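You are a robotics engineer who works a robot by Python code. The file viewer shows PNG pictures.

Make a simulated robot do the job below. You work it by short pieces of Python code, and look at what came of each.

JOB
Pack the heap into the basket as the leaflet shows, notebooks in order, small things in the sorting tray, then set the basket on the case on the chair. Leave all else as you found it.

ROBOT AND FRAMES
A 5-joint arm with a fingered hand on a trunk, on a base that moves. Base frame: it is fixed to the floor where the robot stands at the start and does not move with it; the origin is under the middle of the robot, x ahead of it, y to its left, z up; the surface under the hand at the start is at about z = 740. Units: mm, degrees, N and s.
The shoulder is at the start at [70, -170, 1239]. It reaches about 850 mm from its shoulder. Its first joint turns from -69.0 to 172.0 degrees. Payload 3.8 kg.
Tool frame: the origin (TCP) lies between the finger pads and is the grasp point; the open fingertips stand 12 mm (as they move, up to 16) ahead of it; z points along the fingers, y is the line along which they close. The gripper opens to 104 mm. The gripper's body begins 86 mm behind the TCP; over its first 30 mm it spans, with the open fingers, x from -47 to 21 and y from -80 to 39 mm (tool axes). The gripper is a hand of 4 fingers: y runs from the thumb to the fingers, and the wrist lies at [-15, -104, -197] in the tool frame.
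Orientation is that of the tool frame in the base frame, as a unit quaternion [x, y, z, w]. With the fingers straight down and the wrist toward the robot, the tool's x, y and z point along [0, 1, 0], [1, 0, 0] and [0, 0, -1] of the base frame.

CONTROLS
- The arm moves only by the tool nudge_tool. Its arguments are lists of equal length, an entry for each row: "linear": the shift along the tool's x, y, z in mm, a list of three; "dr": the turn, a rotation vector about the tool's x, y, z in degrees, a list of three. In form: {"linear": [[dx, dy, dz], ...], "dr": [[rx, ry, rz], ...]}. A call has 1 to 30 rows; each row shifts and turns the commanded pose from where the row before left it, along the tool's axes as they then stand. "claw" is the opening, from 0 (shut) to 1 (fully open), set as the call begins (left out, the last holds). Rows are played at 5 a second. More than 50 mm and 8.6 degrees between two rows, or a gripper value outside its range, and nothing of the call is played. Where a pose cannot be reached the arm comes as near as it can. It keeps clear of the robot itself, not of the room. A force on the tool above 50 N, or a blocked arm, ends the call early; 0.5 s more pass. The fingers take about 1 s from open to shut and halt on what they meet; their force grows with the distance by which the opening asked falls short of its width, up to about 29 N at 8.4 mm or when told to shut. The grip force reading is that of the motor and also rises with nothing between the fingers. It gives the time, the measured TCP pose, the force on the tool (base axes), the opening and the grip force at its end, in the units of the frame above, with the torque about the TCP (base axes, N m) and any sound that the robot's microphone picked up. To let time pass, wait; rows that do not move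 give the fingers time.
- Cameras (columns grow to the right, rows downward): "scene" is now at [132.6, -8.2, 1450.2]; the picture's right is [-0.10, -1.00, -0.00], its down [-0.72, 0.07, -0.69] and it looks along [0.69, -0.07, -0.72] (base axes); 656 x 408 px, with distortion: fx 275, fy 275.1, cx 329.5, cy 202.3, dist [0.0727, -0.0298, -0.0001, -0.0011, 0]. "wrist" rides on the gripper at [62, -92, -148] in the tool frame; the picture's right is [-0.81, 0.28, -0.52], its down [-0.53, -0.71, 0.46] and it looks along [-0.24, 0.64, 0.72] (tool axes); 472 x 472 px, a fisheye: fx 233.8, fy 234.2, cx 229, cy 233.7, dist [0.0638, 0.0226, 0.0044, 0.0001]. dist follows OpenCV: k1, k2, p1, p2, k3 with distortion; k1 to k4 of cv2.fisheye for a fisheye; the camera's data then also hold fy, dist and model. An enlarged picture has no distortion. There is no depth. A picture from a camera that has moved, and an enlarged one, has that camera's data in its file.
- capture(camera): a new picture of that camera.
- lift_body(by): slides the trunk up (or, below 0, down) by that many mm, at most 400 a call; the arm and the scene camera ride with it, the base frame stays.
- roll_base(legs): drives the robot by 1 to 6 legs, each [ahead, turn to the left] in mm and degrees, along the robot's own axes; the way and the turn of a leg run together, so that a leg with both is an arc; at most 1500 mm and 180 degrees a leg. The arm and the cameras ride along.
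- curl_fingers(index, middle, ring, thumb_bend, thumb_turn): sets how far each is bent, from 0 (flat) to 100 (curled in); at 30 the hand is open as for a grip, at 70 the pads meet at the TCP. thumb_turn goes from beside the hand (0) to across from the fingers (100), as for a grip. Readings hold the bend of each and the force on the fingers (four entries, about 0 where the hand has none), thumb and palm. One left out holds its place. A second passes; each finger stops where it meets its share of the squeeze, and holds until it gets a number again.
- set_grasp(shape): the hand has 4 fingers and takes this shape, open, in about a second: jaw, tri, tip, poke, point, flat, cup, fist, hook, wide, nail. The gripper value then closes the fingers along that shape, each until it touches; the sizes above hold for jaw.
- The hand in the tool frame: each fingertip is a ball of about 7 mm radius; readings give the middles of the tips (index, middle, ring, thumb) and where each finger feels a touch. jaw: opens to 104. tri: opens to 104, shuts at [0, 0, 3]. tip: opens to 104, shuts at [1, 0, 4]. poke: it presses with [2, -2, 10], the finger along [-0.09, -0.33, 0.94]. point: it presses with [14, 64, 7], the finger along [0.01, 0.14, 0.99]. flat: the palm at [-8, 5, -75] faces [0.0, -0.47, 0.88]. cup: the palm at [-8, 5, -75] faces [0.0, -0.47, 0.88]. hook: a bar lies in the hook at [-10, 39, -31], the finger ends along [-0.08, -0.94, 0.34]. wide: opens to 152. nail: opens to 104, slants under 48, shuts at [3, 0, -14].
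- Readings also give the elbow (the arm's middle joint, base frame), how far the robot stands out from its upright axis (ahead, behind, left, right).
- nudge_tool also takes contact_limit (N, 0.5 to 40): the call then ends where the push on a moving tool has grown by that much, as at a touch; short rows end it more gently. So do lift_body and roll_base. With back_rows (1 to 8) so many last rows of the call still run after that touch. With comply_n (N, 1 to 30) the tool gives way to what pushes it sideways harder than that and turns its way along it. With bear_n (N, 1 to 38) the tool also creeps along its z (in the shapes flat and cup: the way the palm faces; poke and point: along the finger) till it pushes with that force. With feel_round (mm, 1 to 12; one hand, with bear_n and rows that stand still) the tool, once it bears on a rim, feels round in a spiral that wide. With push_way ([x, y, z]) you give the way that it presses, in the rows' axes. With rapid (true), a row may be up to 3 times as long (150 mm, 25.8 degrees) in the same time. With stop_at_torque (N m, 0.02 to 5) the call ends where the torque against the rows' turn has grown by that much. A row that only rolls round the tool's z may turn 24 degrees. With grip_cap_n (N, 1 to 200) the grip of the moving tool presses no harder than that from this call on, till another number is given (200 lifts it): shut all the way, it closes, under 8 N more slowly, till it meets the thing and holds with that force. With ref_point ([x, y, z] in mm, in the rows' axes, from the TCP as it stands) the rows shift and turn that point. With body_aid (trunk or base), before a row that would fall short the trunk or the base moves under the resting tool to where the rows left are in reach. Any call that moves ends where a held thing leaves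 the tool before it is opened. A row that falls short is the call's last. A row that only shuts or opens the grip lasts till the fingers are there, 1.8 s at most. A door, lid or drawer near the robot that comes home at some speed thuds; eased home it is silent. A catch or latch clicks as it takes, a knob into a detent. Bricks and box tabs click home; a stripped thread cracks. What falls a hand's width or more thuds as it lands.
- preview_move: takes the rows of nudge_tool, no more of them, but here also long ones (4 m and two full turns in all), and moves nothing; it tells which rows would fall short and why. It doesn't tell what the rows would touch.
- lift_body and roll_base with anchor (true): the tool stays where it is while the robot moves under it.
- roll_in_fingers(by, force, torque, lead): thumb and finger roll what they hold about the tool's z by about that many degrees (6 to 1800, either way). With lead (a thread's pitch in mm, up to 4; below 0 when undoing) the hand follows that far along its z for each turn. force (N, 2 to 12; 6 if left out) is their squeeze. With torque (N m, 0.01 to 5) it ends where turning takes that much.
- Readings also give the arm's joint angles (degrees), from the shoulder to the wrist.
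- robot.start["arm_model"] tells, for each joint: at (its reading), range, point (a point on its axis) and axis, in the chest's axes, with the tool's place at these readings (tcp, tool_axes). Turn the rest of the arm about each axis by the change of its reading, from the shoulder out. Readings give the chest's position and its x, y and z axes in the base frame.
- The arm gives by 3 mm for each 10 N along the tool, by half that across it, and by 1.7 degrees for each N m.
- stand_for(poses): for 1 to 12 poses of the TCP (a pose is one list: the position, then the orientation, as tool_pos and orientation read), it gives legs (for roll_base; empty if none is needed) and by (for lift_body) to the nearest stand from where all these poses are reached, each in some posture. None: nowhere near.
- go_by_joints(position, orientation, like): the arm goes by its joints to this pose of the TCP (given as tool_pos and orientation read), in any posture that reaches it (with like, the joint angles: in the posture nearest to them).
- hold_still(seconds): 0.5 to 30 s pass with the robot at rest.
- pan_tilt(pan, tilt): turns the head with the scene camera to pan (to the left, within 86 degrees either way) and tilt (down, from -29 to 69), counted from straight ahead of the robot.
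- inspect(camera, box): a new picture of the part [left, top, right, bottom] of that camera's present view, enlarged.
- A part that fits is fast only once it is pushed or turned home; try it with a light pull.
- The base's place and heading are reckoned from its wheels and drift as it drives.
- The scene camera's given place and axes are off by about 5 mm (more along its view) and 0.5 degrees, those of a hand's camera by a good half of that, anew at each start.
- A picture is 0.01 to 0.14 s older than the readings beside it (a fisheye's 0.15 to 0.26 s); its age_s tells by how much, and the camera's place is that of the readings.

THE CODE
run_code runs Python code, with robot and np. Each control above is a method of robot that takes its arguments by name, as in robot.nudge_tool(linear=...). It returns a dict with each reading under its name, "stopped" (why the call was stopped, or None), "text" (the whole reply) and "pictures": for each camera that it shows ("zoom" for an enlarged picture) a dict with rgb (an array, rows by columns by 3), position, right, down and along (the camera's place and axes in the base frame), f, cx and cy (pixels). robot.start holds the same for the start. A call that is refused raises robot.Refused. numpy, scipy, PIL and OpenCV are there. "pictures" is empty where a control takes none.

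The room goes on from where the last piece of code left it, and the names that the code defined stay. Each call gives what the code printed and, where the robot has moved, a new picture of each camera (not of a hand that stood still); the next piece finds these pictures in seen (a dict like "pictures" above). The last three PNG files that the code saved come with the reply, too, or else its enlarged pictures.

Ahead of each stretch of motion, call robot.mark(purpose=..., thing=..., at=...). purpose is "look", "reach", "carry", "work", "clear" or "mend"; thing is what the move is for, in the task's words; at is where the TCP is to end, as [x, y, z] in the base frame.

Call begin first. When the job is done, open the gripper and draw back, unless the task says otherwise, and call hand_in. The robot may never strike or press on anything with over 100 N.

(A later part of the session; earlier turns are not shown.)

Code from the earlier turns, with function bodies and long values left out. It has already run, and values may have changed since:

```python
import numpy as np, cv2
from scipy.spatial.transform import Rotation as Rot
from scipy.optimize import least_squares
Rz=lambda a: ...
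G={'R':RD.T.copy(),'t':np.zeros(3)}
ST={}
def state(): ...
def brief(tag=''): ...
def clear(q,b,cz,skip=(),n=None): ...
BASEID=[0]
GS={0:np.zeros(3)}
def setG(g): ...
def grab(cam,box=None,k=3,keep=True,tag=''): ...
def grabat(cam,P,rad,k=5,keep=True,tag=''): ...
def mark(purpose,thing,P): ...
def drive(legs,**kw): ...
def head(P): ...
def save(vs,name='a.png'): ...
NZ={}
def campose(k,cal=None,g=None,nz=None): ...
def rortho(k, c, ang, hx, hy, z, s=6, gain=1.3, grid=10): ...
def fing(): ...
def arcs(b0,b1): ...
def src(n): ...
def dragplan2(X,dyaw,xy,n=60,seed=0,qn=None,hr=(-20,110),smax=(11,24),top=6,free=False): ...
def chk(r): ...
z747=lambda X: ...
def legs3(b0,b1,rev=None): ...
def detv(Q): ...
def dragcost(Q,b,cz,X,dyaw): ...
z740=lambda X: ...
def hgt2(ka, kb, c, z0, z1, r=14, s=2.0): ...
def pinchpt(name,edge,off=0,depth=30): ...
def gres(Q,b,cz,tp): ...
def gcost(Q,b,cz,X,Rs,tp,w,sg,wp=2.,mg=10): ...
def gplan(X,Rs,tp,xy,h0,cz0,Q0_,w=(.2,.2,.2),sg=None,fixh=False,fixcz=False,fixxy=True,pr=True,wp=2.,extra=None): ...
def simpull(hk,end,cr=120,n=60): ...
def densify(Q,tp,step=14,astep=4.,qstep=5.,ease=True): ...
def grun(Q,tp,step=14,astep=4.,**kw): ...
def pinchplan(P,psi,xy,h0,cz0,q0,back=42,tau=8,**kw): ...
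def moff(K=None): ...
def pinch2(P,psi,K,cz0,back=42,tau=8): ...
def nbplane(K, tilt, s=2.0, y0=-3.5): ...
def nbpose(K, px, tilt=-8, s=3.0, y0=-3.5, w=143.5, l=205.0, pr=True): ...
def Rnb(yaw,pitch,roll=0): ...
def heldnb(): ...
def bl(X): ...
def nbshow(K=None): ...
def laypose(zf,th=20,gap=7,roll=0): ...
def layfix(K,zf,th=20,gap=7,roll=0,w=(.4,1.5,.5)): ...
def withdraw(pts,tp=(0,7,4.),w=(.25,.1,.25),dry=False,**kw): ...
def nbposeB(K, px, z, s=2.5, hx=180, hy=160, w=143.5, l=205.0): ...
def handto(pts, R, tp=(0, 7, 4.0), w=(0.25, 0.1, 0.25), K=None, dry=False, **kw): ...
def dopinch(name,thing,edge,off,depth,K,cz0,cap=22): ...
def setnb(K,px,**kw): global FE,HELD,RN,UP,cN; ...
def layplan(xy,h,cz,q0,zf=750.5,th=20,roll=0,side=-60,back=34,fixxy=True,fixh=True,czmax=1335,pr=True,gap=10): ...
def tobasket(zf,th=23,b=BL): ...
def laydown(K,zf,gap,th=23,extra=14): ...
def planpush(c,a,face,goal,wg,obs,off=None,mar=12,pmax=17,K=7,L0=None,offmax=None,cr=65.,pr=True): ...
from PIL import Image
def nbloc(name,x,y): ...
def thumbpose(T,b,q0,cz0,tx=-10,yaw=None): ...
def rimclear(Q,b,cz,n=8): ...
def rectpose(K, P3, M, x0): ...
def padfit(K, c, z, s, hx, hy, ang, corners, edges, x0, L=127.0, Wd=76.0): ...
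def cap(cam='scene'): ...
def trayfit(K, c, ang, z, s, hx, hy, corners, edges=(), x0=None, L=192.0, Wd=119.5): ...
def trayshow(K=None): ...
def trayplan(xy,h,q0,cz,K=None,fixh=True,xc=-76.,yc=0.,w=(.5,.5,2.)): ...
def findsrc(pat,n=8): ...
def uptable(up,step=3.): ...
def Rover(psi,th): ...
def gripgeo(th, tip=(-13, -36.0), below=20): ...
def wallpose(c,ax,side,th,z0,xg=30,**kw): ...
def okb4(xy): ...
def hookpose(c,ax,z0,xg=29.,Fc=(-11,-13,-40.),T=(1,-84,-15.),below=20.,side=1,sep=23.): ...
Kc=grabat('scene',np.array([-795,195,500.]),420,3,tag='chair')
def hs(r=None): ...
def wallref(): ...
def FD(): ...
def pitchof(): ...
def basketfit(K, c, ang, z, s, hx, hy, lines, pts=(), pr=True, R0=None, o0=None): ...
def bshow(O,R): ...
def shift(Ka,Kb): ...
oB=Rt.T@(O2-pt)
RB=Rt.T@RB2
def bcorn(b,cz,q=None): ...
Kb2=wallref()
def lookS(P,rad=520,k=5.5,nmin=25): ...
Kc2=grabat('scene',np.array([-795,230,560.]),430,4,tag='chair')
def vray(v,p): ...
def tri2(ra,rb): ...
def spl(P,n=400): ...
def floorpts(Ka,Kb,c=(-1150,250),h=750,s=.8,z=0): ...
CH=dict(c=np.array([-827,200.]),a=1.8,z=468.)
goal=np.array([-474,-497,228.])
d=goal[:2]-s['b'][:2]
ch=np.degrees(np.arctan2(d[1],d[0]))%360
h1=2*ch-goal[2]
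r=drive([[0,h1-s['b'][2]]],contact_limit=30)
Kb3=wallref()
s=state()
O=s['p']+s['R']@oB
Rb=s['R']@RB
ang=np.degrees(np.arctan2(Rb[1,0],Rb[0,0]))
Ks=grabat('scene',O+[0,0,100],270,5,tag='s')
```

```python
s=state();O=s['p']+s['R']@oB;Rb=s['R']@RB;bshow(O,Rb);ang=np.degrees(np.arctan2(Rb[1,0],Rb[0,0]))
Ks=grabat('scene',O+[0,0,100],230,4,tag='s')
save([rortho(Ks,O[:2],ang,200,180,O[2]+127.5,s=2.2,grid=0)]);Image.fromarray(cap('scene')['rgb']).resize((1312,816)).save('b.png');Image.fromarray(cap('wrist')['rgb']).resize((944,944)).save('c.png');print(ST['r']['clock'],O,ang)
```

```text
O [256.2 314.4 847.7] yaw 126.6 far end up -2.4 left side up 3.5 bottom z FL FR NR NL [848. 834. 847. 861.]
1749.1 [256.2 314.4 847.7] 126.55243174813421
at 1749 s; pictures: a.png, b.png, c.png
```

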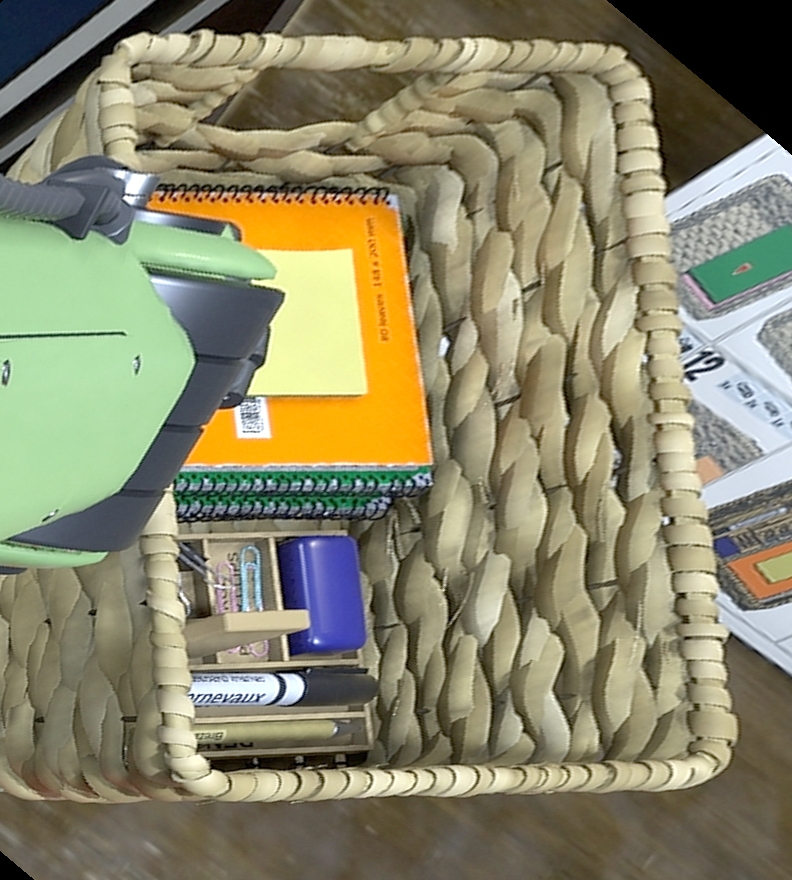

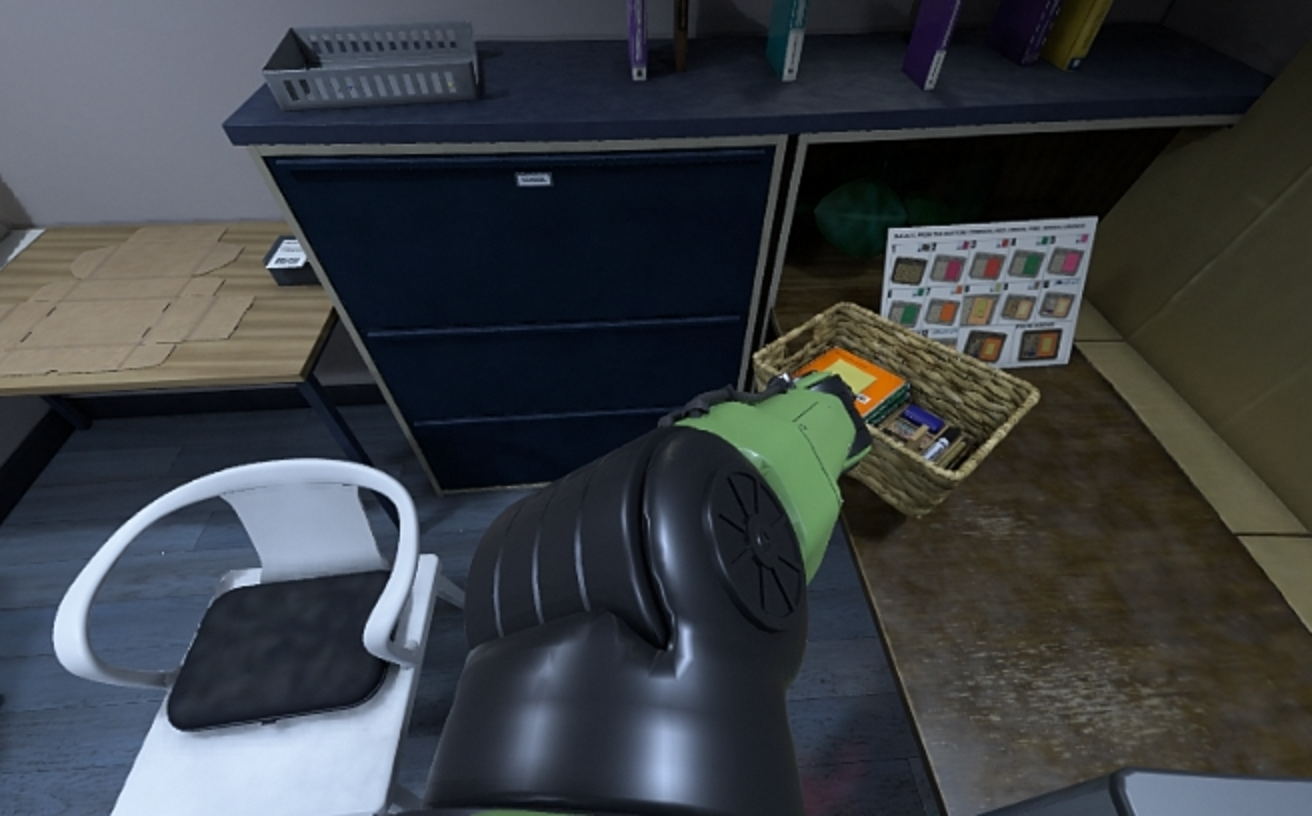

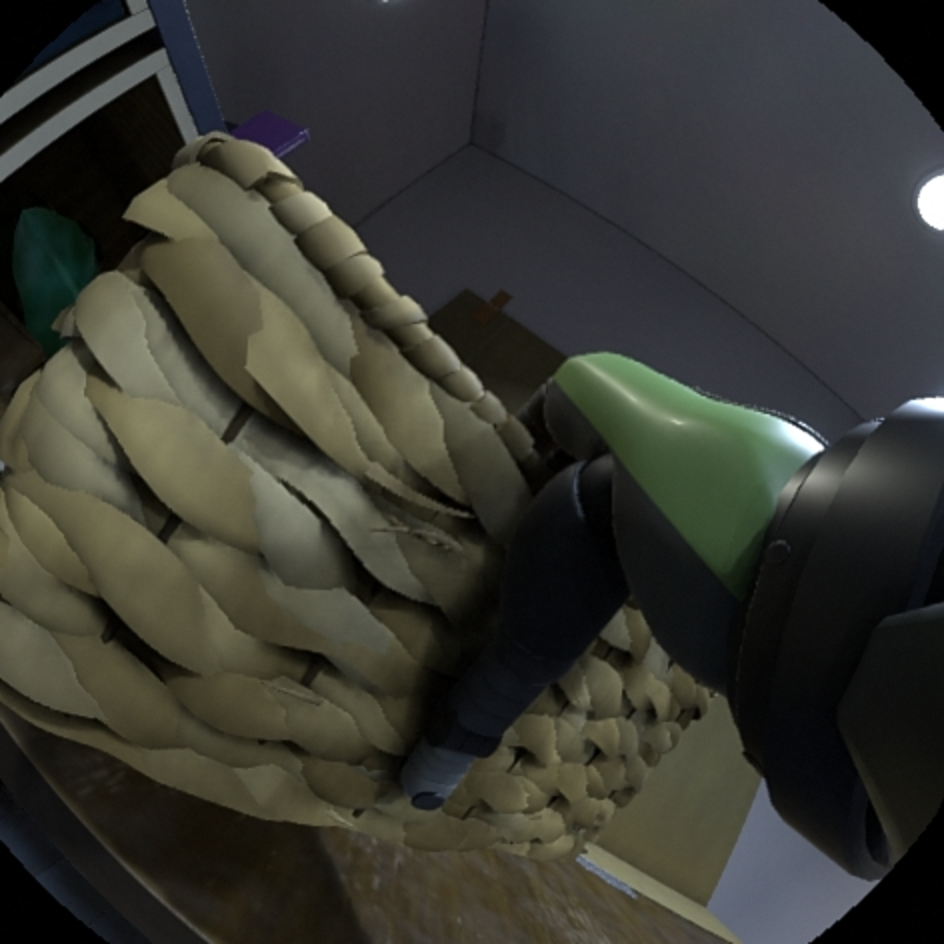

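```python
O1,R1=basketfit(Ks,O[:2],ang,O[2]+127.5,2.2,200,180,dict(F=[(170,47),(370,50),(580,56)],R=[(638,100),(672,420),(712,700)],N=[(260,786),(470,780),(650,776)],L=[(118,90),(160,560),(178,720)]),
 pts=[((150,-101.3,55.5),(399,196)),((6.4,-100.3,56.5),(431,466)),((120,-66,58),(352,250)),((43,-66,58),(367,394))],R0=Rb,o0=O)
oB_,RB_=s['R'].T@(O1-s['p']),s['R'].T@R1;print(oB_,RB_, np.degrees(Rot.from_matrix(RB.T@RB_).as_rotvec()))
print(CH); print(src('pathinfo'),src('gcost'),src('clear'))
```

```text
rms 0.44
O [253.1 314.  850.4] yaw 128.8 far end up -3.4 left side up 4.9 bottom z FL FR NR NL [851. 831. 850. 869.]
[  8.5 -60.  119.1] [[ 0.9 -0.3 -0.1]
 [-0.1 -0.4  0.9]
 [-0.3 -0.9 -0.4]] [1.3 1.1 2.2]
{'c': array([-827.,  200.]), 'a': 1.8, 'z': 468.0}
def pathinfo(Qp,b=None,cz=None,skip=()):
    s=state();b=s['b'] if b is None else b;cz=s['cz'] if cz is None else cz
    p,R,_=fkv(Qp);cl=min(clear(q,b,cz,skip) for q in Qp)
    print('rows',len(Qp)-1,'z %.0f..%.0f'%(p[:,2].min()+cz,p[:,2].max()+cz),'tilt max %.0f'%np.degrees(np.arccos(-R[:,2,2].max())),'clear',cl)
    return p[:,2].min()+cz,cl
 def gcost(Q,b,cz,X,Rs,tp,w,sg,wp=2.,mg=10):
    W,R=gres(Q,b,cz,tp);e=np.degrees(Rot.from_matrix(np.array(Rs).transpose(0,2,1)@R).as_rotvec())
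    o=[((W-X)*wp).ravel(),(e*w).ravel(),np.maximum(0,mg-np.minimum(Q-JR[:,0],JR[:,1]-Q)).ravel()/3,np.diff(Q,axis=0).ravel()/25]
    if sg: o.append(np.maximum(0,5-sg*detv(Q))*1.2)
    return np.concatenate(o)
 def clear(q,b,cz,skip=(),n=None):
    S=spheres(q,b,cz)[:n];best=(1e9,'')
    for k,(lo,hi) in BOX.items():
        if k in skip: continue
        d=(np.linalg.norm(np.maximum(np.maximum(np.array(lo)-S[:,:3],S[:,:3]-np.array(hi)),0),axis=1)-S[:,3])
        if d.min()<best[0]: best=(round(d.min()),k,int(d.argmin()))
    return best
at 1749 s; pictures: none, as the robot has not moved
```

```python
oB,RB=oB_,RB_
s=state();Rt=Rz(181.8)@RB.T
def ex(Q,b,cz): return np.r_[(Q[-1]-s['q'])*.05,max(0,420-np.hypot(b[0]+600,b[1]+80))*.1]
g=gplan([[-827,200,470]],[Rt],oB,[-474,-497],228,1010,s['q'],w=(2,2,2),fixxy=False,extra=ex)
print(g['Q'],s['q'])
print(arcs(s['b'],g['b']))
def legend(b0,L,t):
    r=np.radians(t);ch=L*(np.sinc(r/2/np.pi));a=np.radians(b0[2]+t/2);return np.r_[b0[:2]+ch*np.array([np.cos(a),np.sin(a)]),b0[2]+t]
sl=least_squares(lambda x:(legend(s['b'],*x)-g['b'])*[1,1,10],[414,55]);print(sl.x,legend(s['b'],*sl.x))
for f in np.linspace(0,1,9):
    b=legend(s['b'],*(sl.x*f));X=bcorn(b,s['cz']);print(np.round(b),np.round(X.min(0)),np.round(X.max(0)),clear(s['q'],b,s['cz'],('basket',)))
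print(ST['r']['stands out'],ST['r']['trunk travel left (down, up)'])
```

```text
c0.0 b [-475.5 -497.1  226.3] cz975 q0 [ -41.   49.   49. -102.  139.] q1 [ -41.   49.   49. -102.  139.] err 0.0 rot0 [ 0.  0. -0.] rot1 [ 0.  0. -0.] max [0. 0. 0.] det 35..35 s8/11
[[ -40.6   49.3   48.9 -102.5  138.6]] [ -41.9   46.8   51.1 -100.   136.8]
arcs [197.7  29.2 215.4  24.4] [ 0.  0. -0.]
[[np.float64(197.7398477217041), np.float64(29.202137634847414)], [np.float64(215.4238858070257), np.float64(24.38054698741212)]]
[413.2  54. ] [-479.3 -486.5  226.7]
[-105. -352.  173.] [ 37. 108. 833.] [ 473.  553. 1006.] (189, 'desk', 11)
[-156. -349.  179.] [-102.  151.  833.] [ 343.  592. 1006.] (264, 'desk', 11)
[-208. -351.  186.] [-241.  181.  833.] [ 206.  612. 1006.] (369, 'desk', 11)
[-258. -360.  193.] [-380.  197.  833.] [  64.  613. 1006.] (414, 'cab', 12)
[-308. -374.  200.] [-515.  200.  833.] [ -81.  594. 1006.] (430, 'cab', 12)
[-356. -395.  206.] [-645.  189.  833.] [-227.  556. 1006.] (462, 'cab', 12)
[-400. -420.  213.] [-769.  165.  833.] [-372.  500. 1006.] (508, 'cab', 12)
[-442. -451.  220.] [-884.  127.  833.] [-514.  425. 1006.] (569, 'cab', 12)
[-479. -487.  227.] [-1002.    59.   833.] [-638.  352. 1006.] (643, 'cab', 12)
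[272.0, 272.0, 309.0, 700.0] [-848.0, 92.0]
at 1749 s; pictures: none, as the robot has not moved
```

```python
Kc3=grab('scene',[0,150,330,408],5.5,tag='s')
save([rortho(k,CH['c'],91.8,330,300,468,s=1.4,grid=50,gain=1.8) for k in(Kc2,Kc3)])
print(campose(Kc2)[0],campose(Kc3)[0],campose(Kc)[0],ST['r']['head pan, tilt'])
```

```text
[-150.3 -267.3 1596.2] [-149.5 -267.  1594.9] [ -59.3   68.5 1632.5] [-86.0, 47.9]
at 1749 s; pictures: a.png
```

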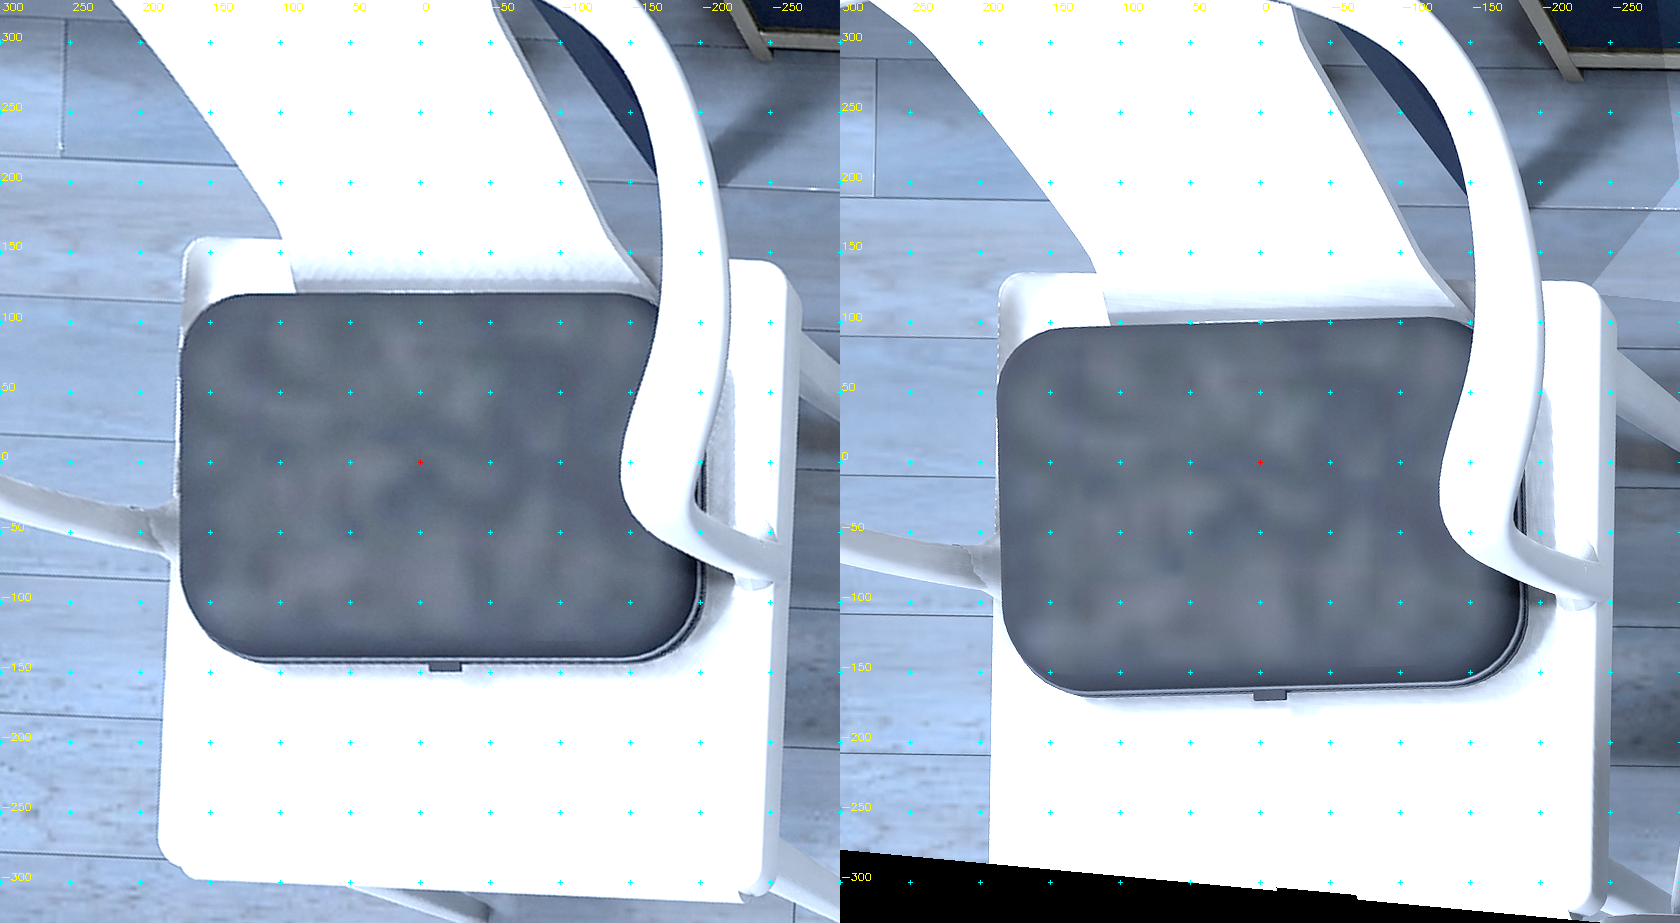

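```python
for k in(Kc,Kc2,Kc3,Ks): print(k['i'],k['bid'],BASEID[0],NZ.get(k['i']),np.round(GS[k['bid']],2),k['r']['clock'],k['r']['head pan, tilt'],k['r']['robot x, y, heading'],np.round(Rot.from_matrix(campose(k)[1]).as_euler('zxz',degrees=True),2),np.round(Rot.from_matrix(campose(k)[1]).as_euler('ZXZ',degrees=True),2))
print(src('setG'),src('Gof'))
A,B=floorpts(Kc2,Kc3);print(len(A),(B-A).mean(0))
A,B=floorpts(Kc,Kc3);print(len(A),(B-A).mean(0))
```

```text
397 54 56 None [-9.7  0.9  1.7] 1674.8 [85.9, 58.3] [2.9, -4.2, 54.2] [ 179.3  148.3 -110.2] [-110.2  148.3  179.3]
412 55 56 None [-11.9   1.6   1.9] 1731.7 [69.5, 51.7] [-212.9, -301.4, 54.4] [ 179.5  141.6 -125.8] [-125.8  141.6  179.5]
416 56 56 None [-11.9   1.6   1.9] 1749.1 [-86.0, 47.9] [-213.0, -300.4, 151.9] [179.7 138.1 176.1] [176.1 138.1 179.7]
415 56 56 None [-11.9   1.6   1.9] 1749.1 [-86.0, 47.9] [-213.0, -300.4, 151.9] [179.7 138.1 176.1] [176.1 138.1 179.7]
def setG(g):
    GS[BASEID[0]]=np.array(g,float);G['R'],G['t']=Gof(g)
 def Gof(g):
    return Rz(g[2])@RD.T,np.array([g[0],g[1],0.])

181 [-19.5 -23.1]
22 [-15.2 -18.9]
at 1749 s; pictures: b.png
```

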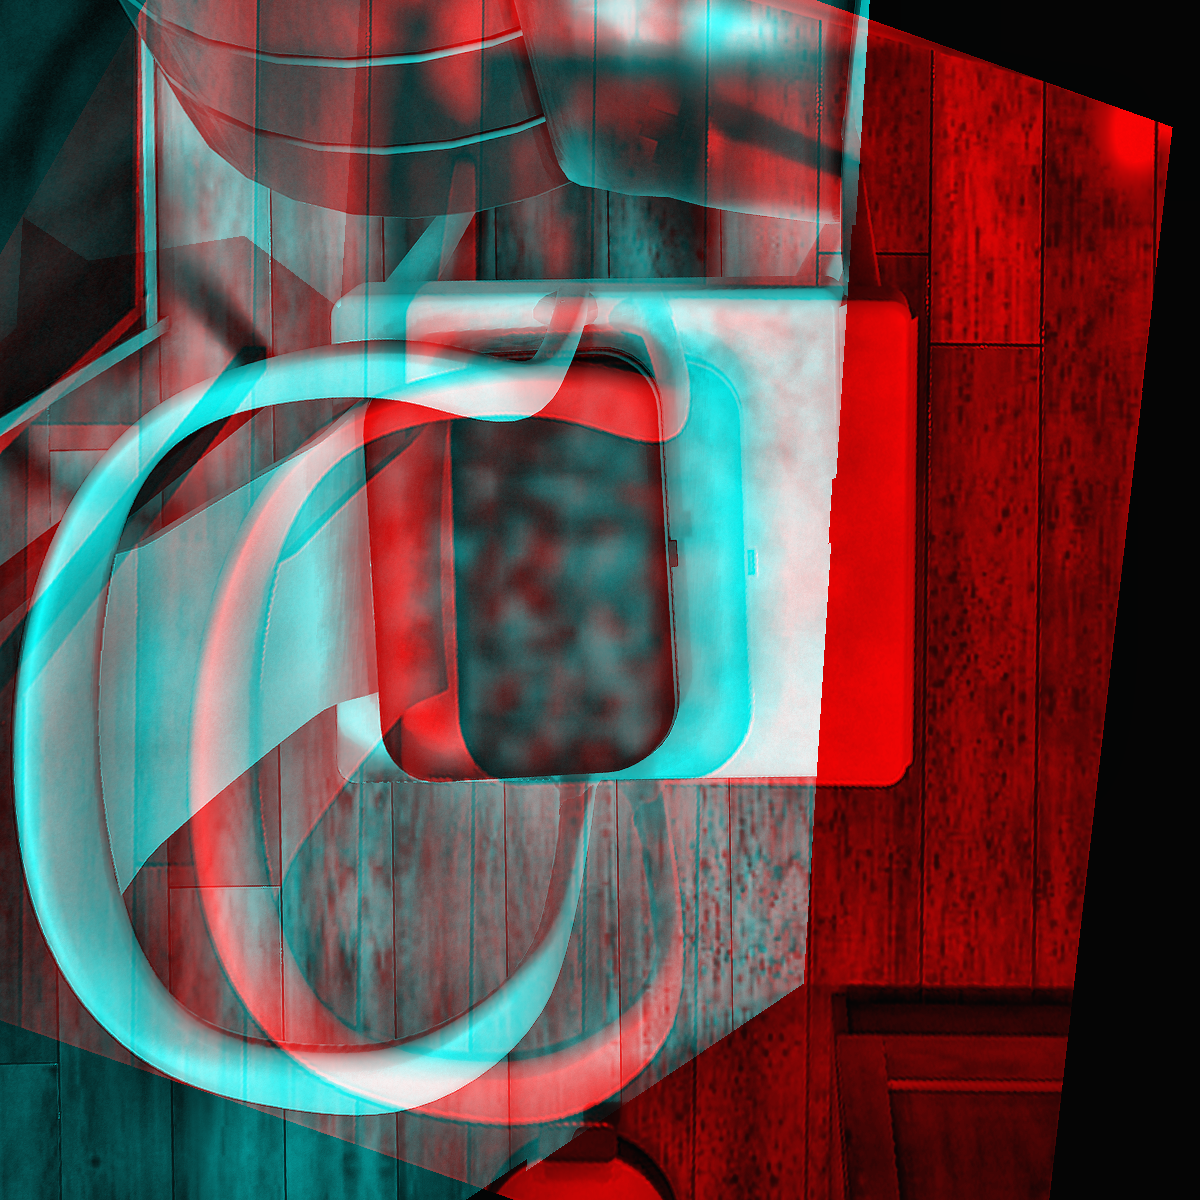

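```python
def fixG(Ka,Kb,apply=True,**kw):
    A,B=floorpts(Ka,Kb,**kw);b=state()['b'][:2]
    f=lambda x:((B-b)@Rz(x[2])[:2,:2].T+b+x[:2]-A).ravel()
    r=least_squares(f,np.zeros(3),loss='soft_l1',f_scale=1.5);x=r.x;e=np.linalg.norm(r.fun.reshape(-1,2),axis=1);print('n',len(A),'x',np.round(x,2),'med',np.round(np.median(e),1),'inl',(e<4).sum(),'span',A.min(0),A.max(0))
    if apply:
        g=GS[BASEID[0]];t=Rz(x[2])[:2,:2]@(g[:2]-b)+b+x[:2];setG([t[0],t[1],g[2]+x[2]]);print('G',GS[BASEID[0]])
    return x
fixG(Kc2,Kc3);fixG(Kc2,Kc3);fixG(Kc,Kc3,apply=False)
save([rortho(k,CH['c'],91.8,330,300,445,s=1.4,grid=50,gain=1.8) for k in(Kc2,Kc3)]);brief()
```

```text
n 181 x [ 0.9  2.5 -1.6] med 1.0 inl 175 span [-1795.    -5.] [-475.  745.]
G [-1.4  1.5  0.3]
n 612 x [-0.7  0.2 -0. ] med 1.2 inl 610 span [-1795.    25.] [-595.  925.]
G [-2.1  1.7  0.3]
n 126 x [-2.2  1.8  0. ] med 0.1 inl 114 span [-1645.    85.] [-595.  925.]
 stop: None p [193.7 291.3 958.1] yaw 36.8 z [49.7 11.9] b [-104.3 -349.5  171.2] cz 1389.6 q [ -41.9   46.8   51.1 -100.   136.8] F [-0.8, -0.2, -13.7] w 54.3 gf 31.2
at 1749 s; pictures: b.png, a.png
```

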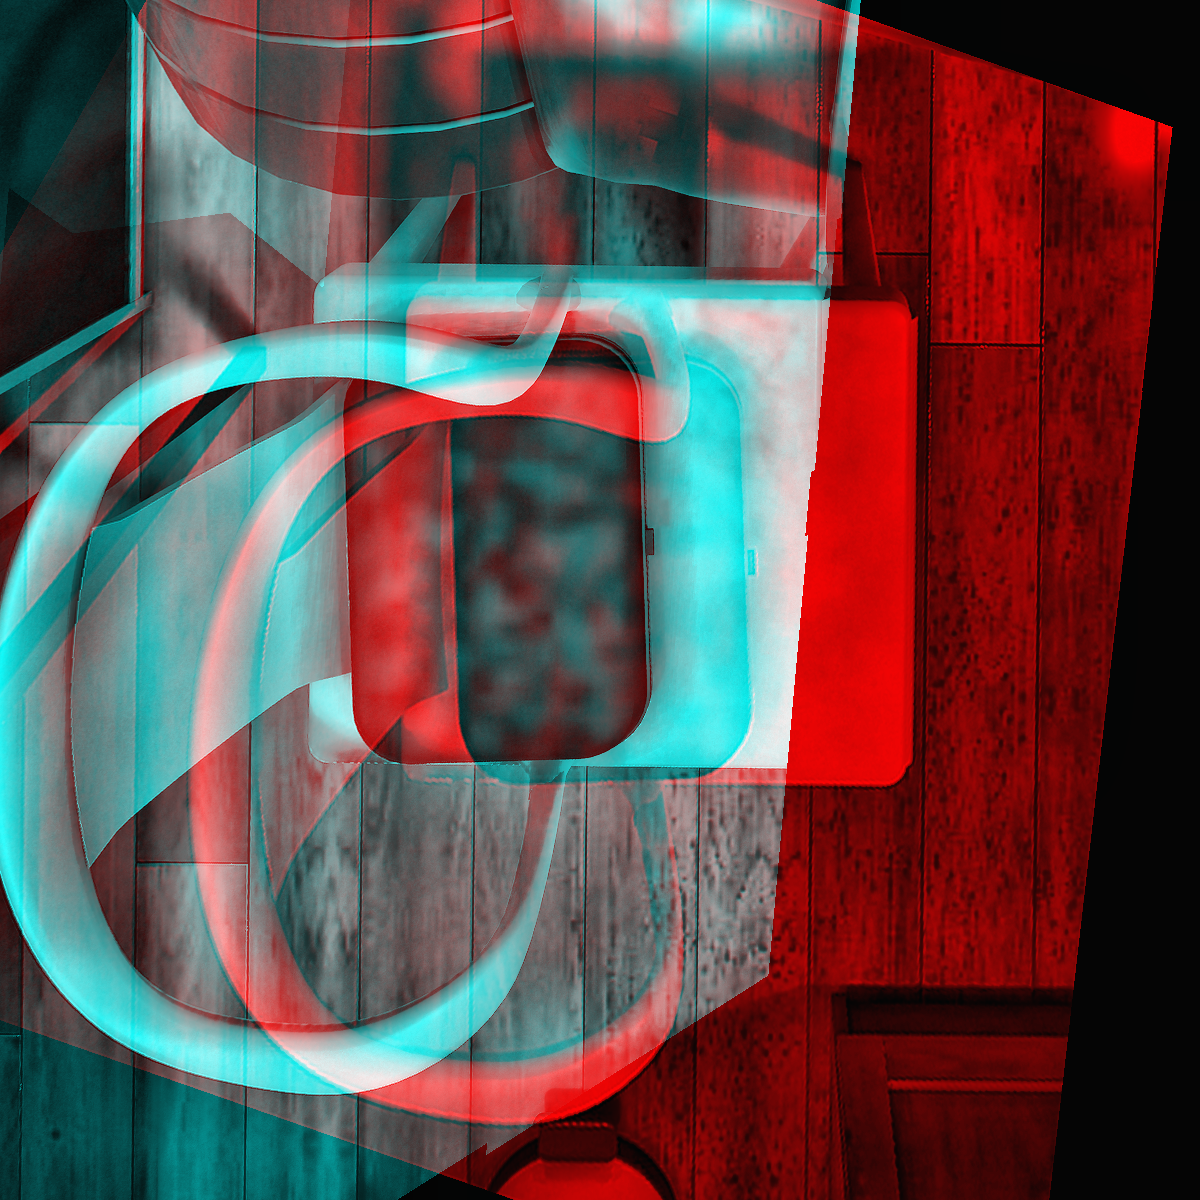

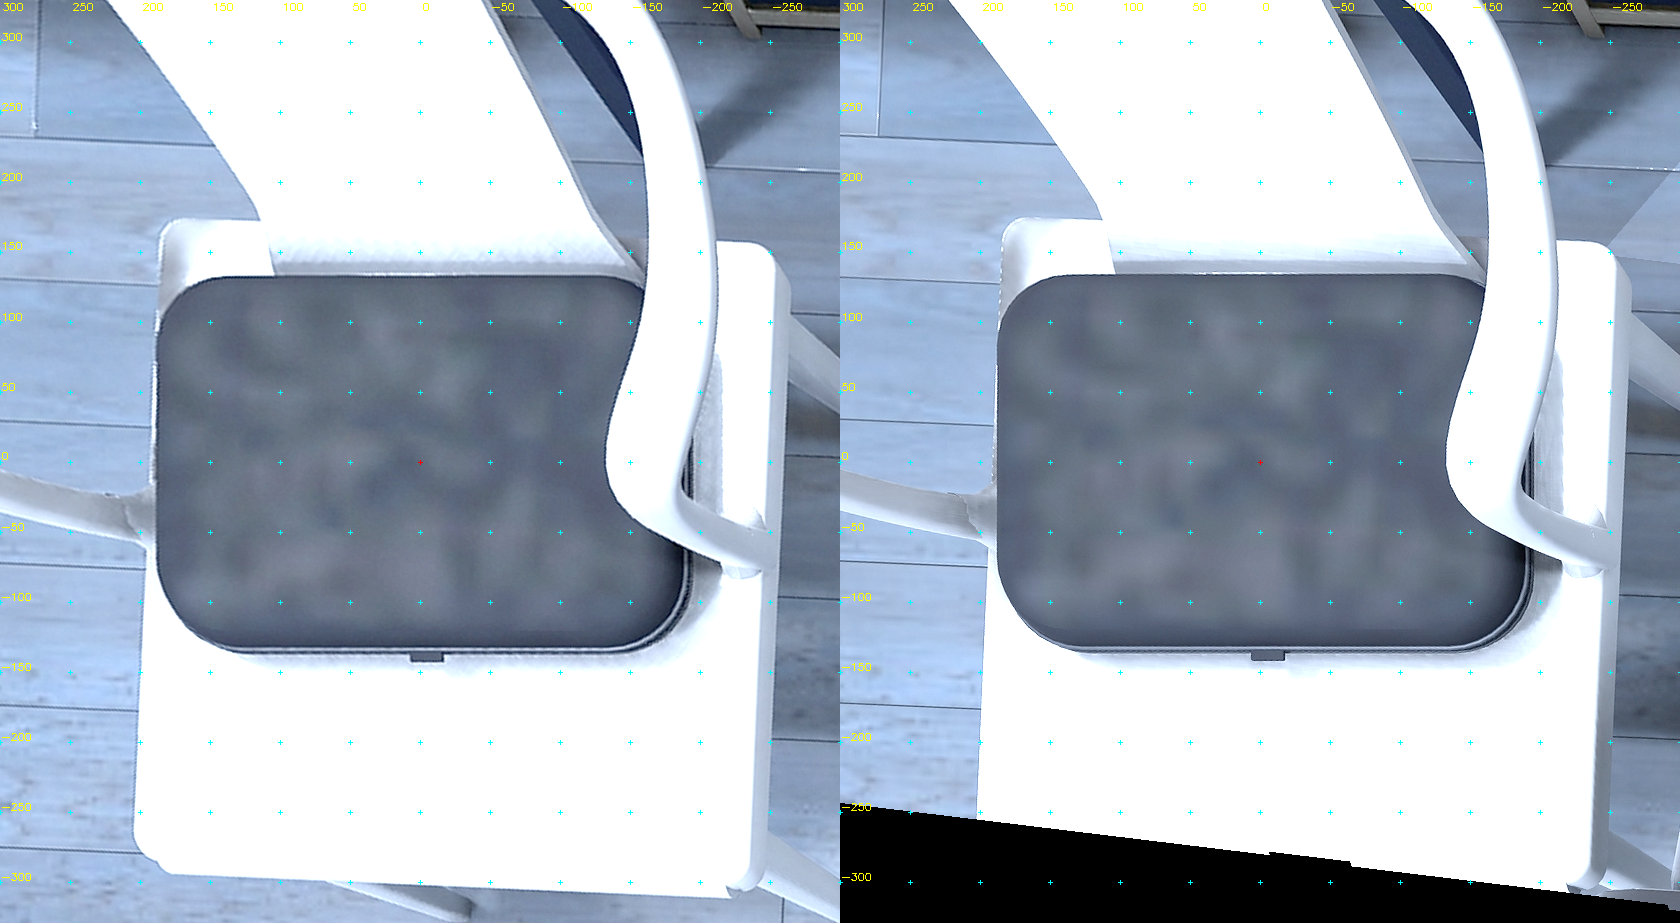

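```python
s=state();L=arcs(s['b'],g['b']);L=[[a,b*1.016] for a,b in L];print(L)
mark('carry','basket',np.array([-827,200,470])-Rt@oB)
r=drive(L,contact_limit=30);brief();hs()
Kc4=grab('scene',[200,0,656,408],5.5,tag='s')
```

```text
arcs [193.1  31.4 222.1  23.7] [ 0.  0. -0.]
[[np.float64(193.11555941607566), np.float64(31.918889012124236)], [np.float64(222.09492742060854), np.float64(24.10529997669459)]]
 stop: None p [-846.6   97.4  958.4] yaw 93.3 z [17.4 48.1] b [-478.8 -504.3 -132.4] cz 1389.4 q [ -41.9   46.8   51.2 -100.1  136.8] F [0.1, -0.2, -13.8] w 54.3 gf 32.0 
1758.7 bend [90.0, 87.0, 83.0, 0.0, 100.0] ff [10.3, 6.5, 14.3, 0.0, 32.2, 0.1] gf 32.0 F [0.1, -0.2, -13.8] M [-1.04, 0.17, 0.01]
   tips [[4.2, -18.1, -37.5], [-9.5, -16.9, -31.0], [-23.5, -17.8, -26.5], [-9.4, -81.5, -12.7]] 
   touch [[0.5, -22.9, -37.7], [-11.2, -21.7, -33.5], [-25.0, -19.2, -29.1], [-7.5, -77.8, -8.8]]
at 1759 s; pictures: scene, wrist, 4920_zoom.png, 4921_zoom.png, 4922_zoom.png
```

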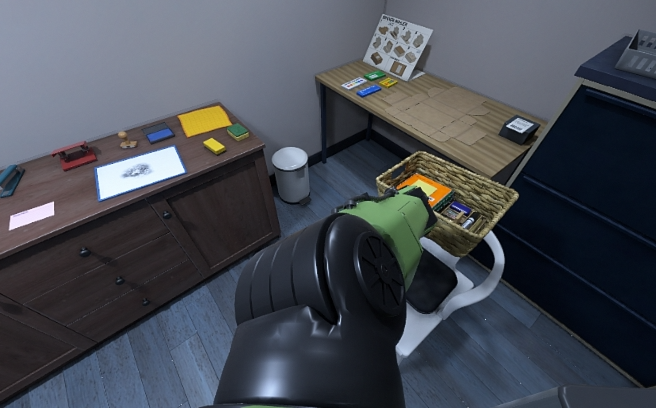

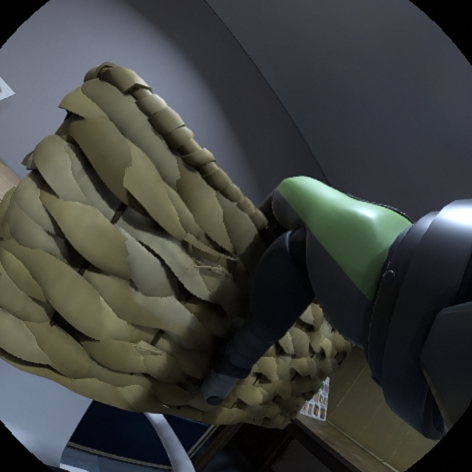

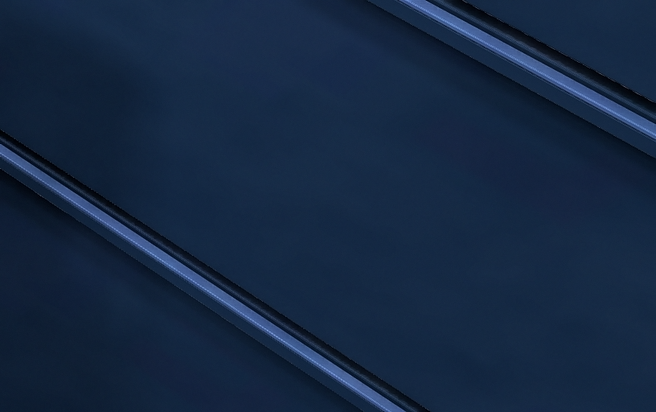

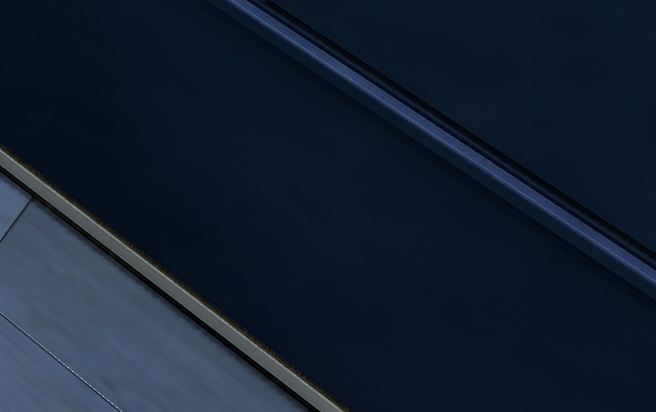

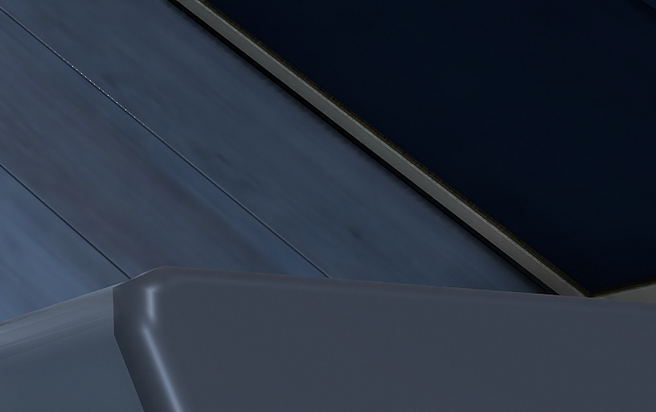

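```python
Kc4=grab('scene',None,5.5,tag='s')
x=fixG(Kc2,Kc4,c=(-950,150),h=900);x=fixG(Kc2,Kc4,c=(-950,150),h=900);fixG(Kc,Kc4,apply=False,c=(-950,150),h=900)
s=state();O=s['p']+s['R']@oB;Rb=s['R']@RB;bshow(O,Rb);ang=np.degrees(np.arctan2(Rb[1,0],Rb[0,0]));brief()
save([rortho(k,CH['c'],91.8,330,300,445,s=1.4,grid=50,gain=1.8) for k in(Kc2,Kc4)],'c.png')
save([rortho(Kc4,O[:2],ang,200,180,O[2]+127.5,s=2.2,grid=0)])
```

```text
n 299 x [-1.2  0.8 -0.9] med 0.7 inl 295 span [-1745.   -45.] [-125.  975.]
G [ 4.3 -4.9 -0.5]
n 308 x [0.1 0.  0. ] med 0.0 inl 303 span [-1745.   -45.] [-125.  975.]
G [ 4.3 -4.8 -0.5]
n 142 x [-0.3  1.4  0. ] med 0.6 inl 139 span [-1745.  -285.] [-275.  885.]
O [-807.8  176.4  850.6] yaw -177.0 far end up -3.3 left side up 4.9 bottom z FL FR NR NL [851. 831. 850. 870.]
 stop: None p [-838.6  103.6  958.4] yaw 92.4 z [18.1 47.8] b [-479.9 -503.5 -133.3] cz 1389.4 q [ -41.9   46.8   51.2 -100.1  136.8] F [0.1, -0.2, -13.8] w 54.3 gf 32.0
at 1759 s; pictures: b.png, c.png, a.png
```

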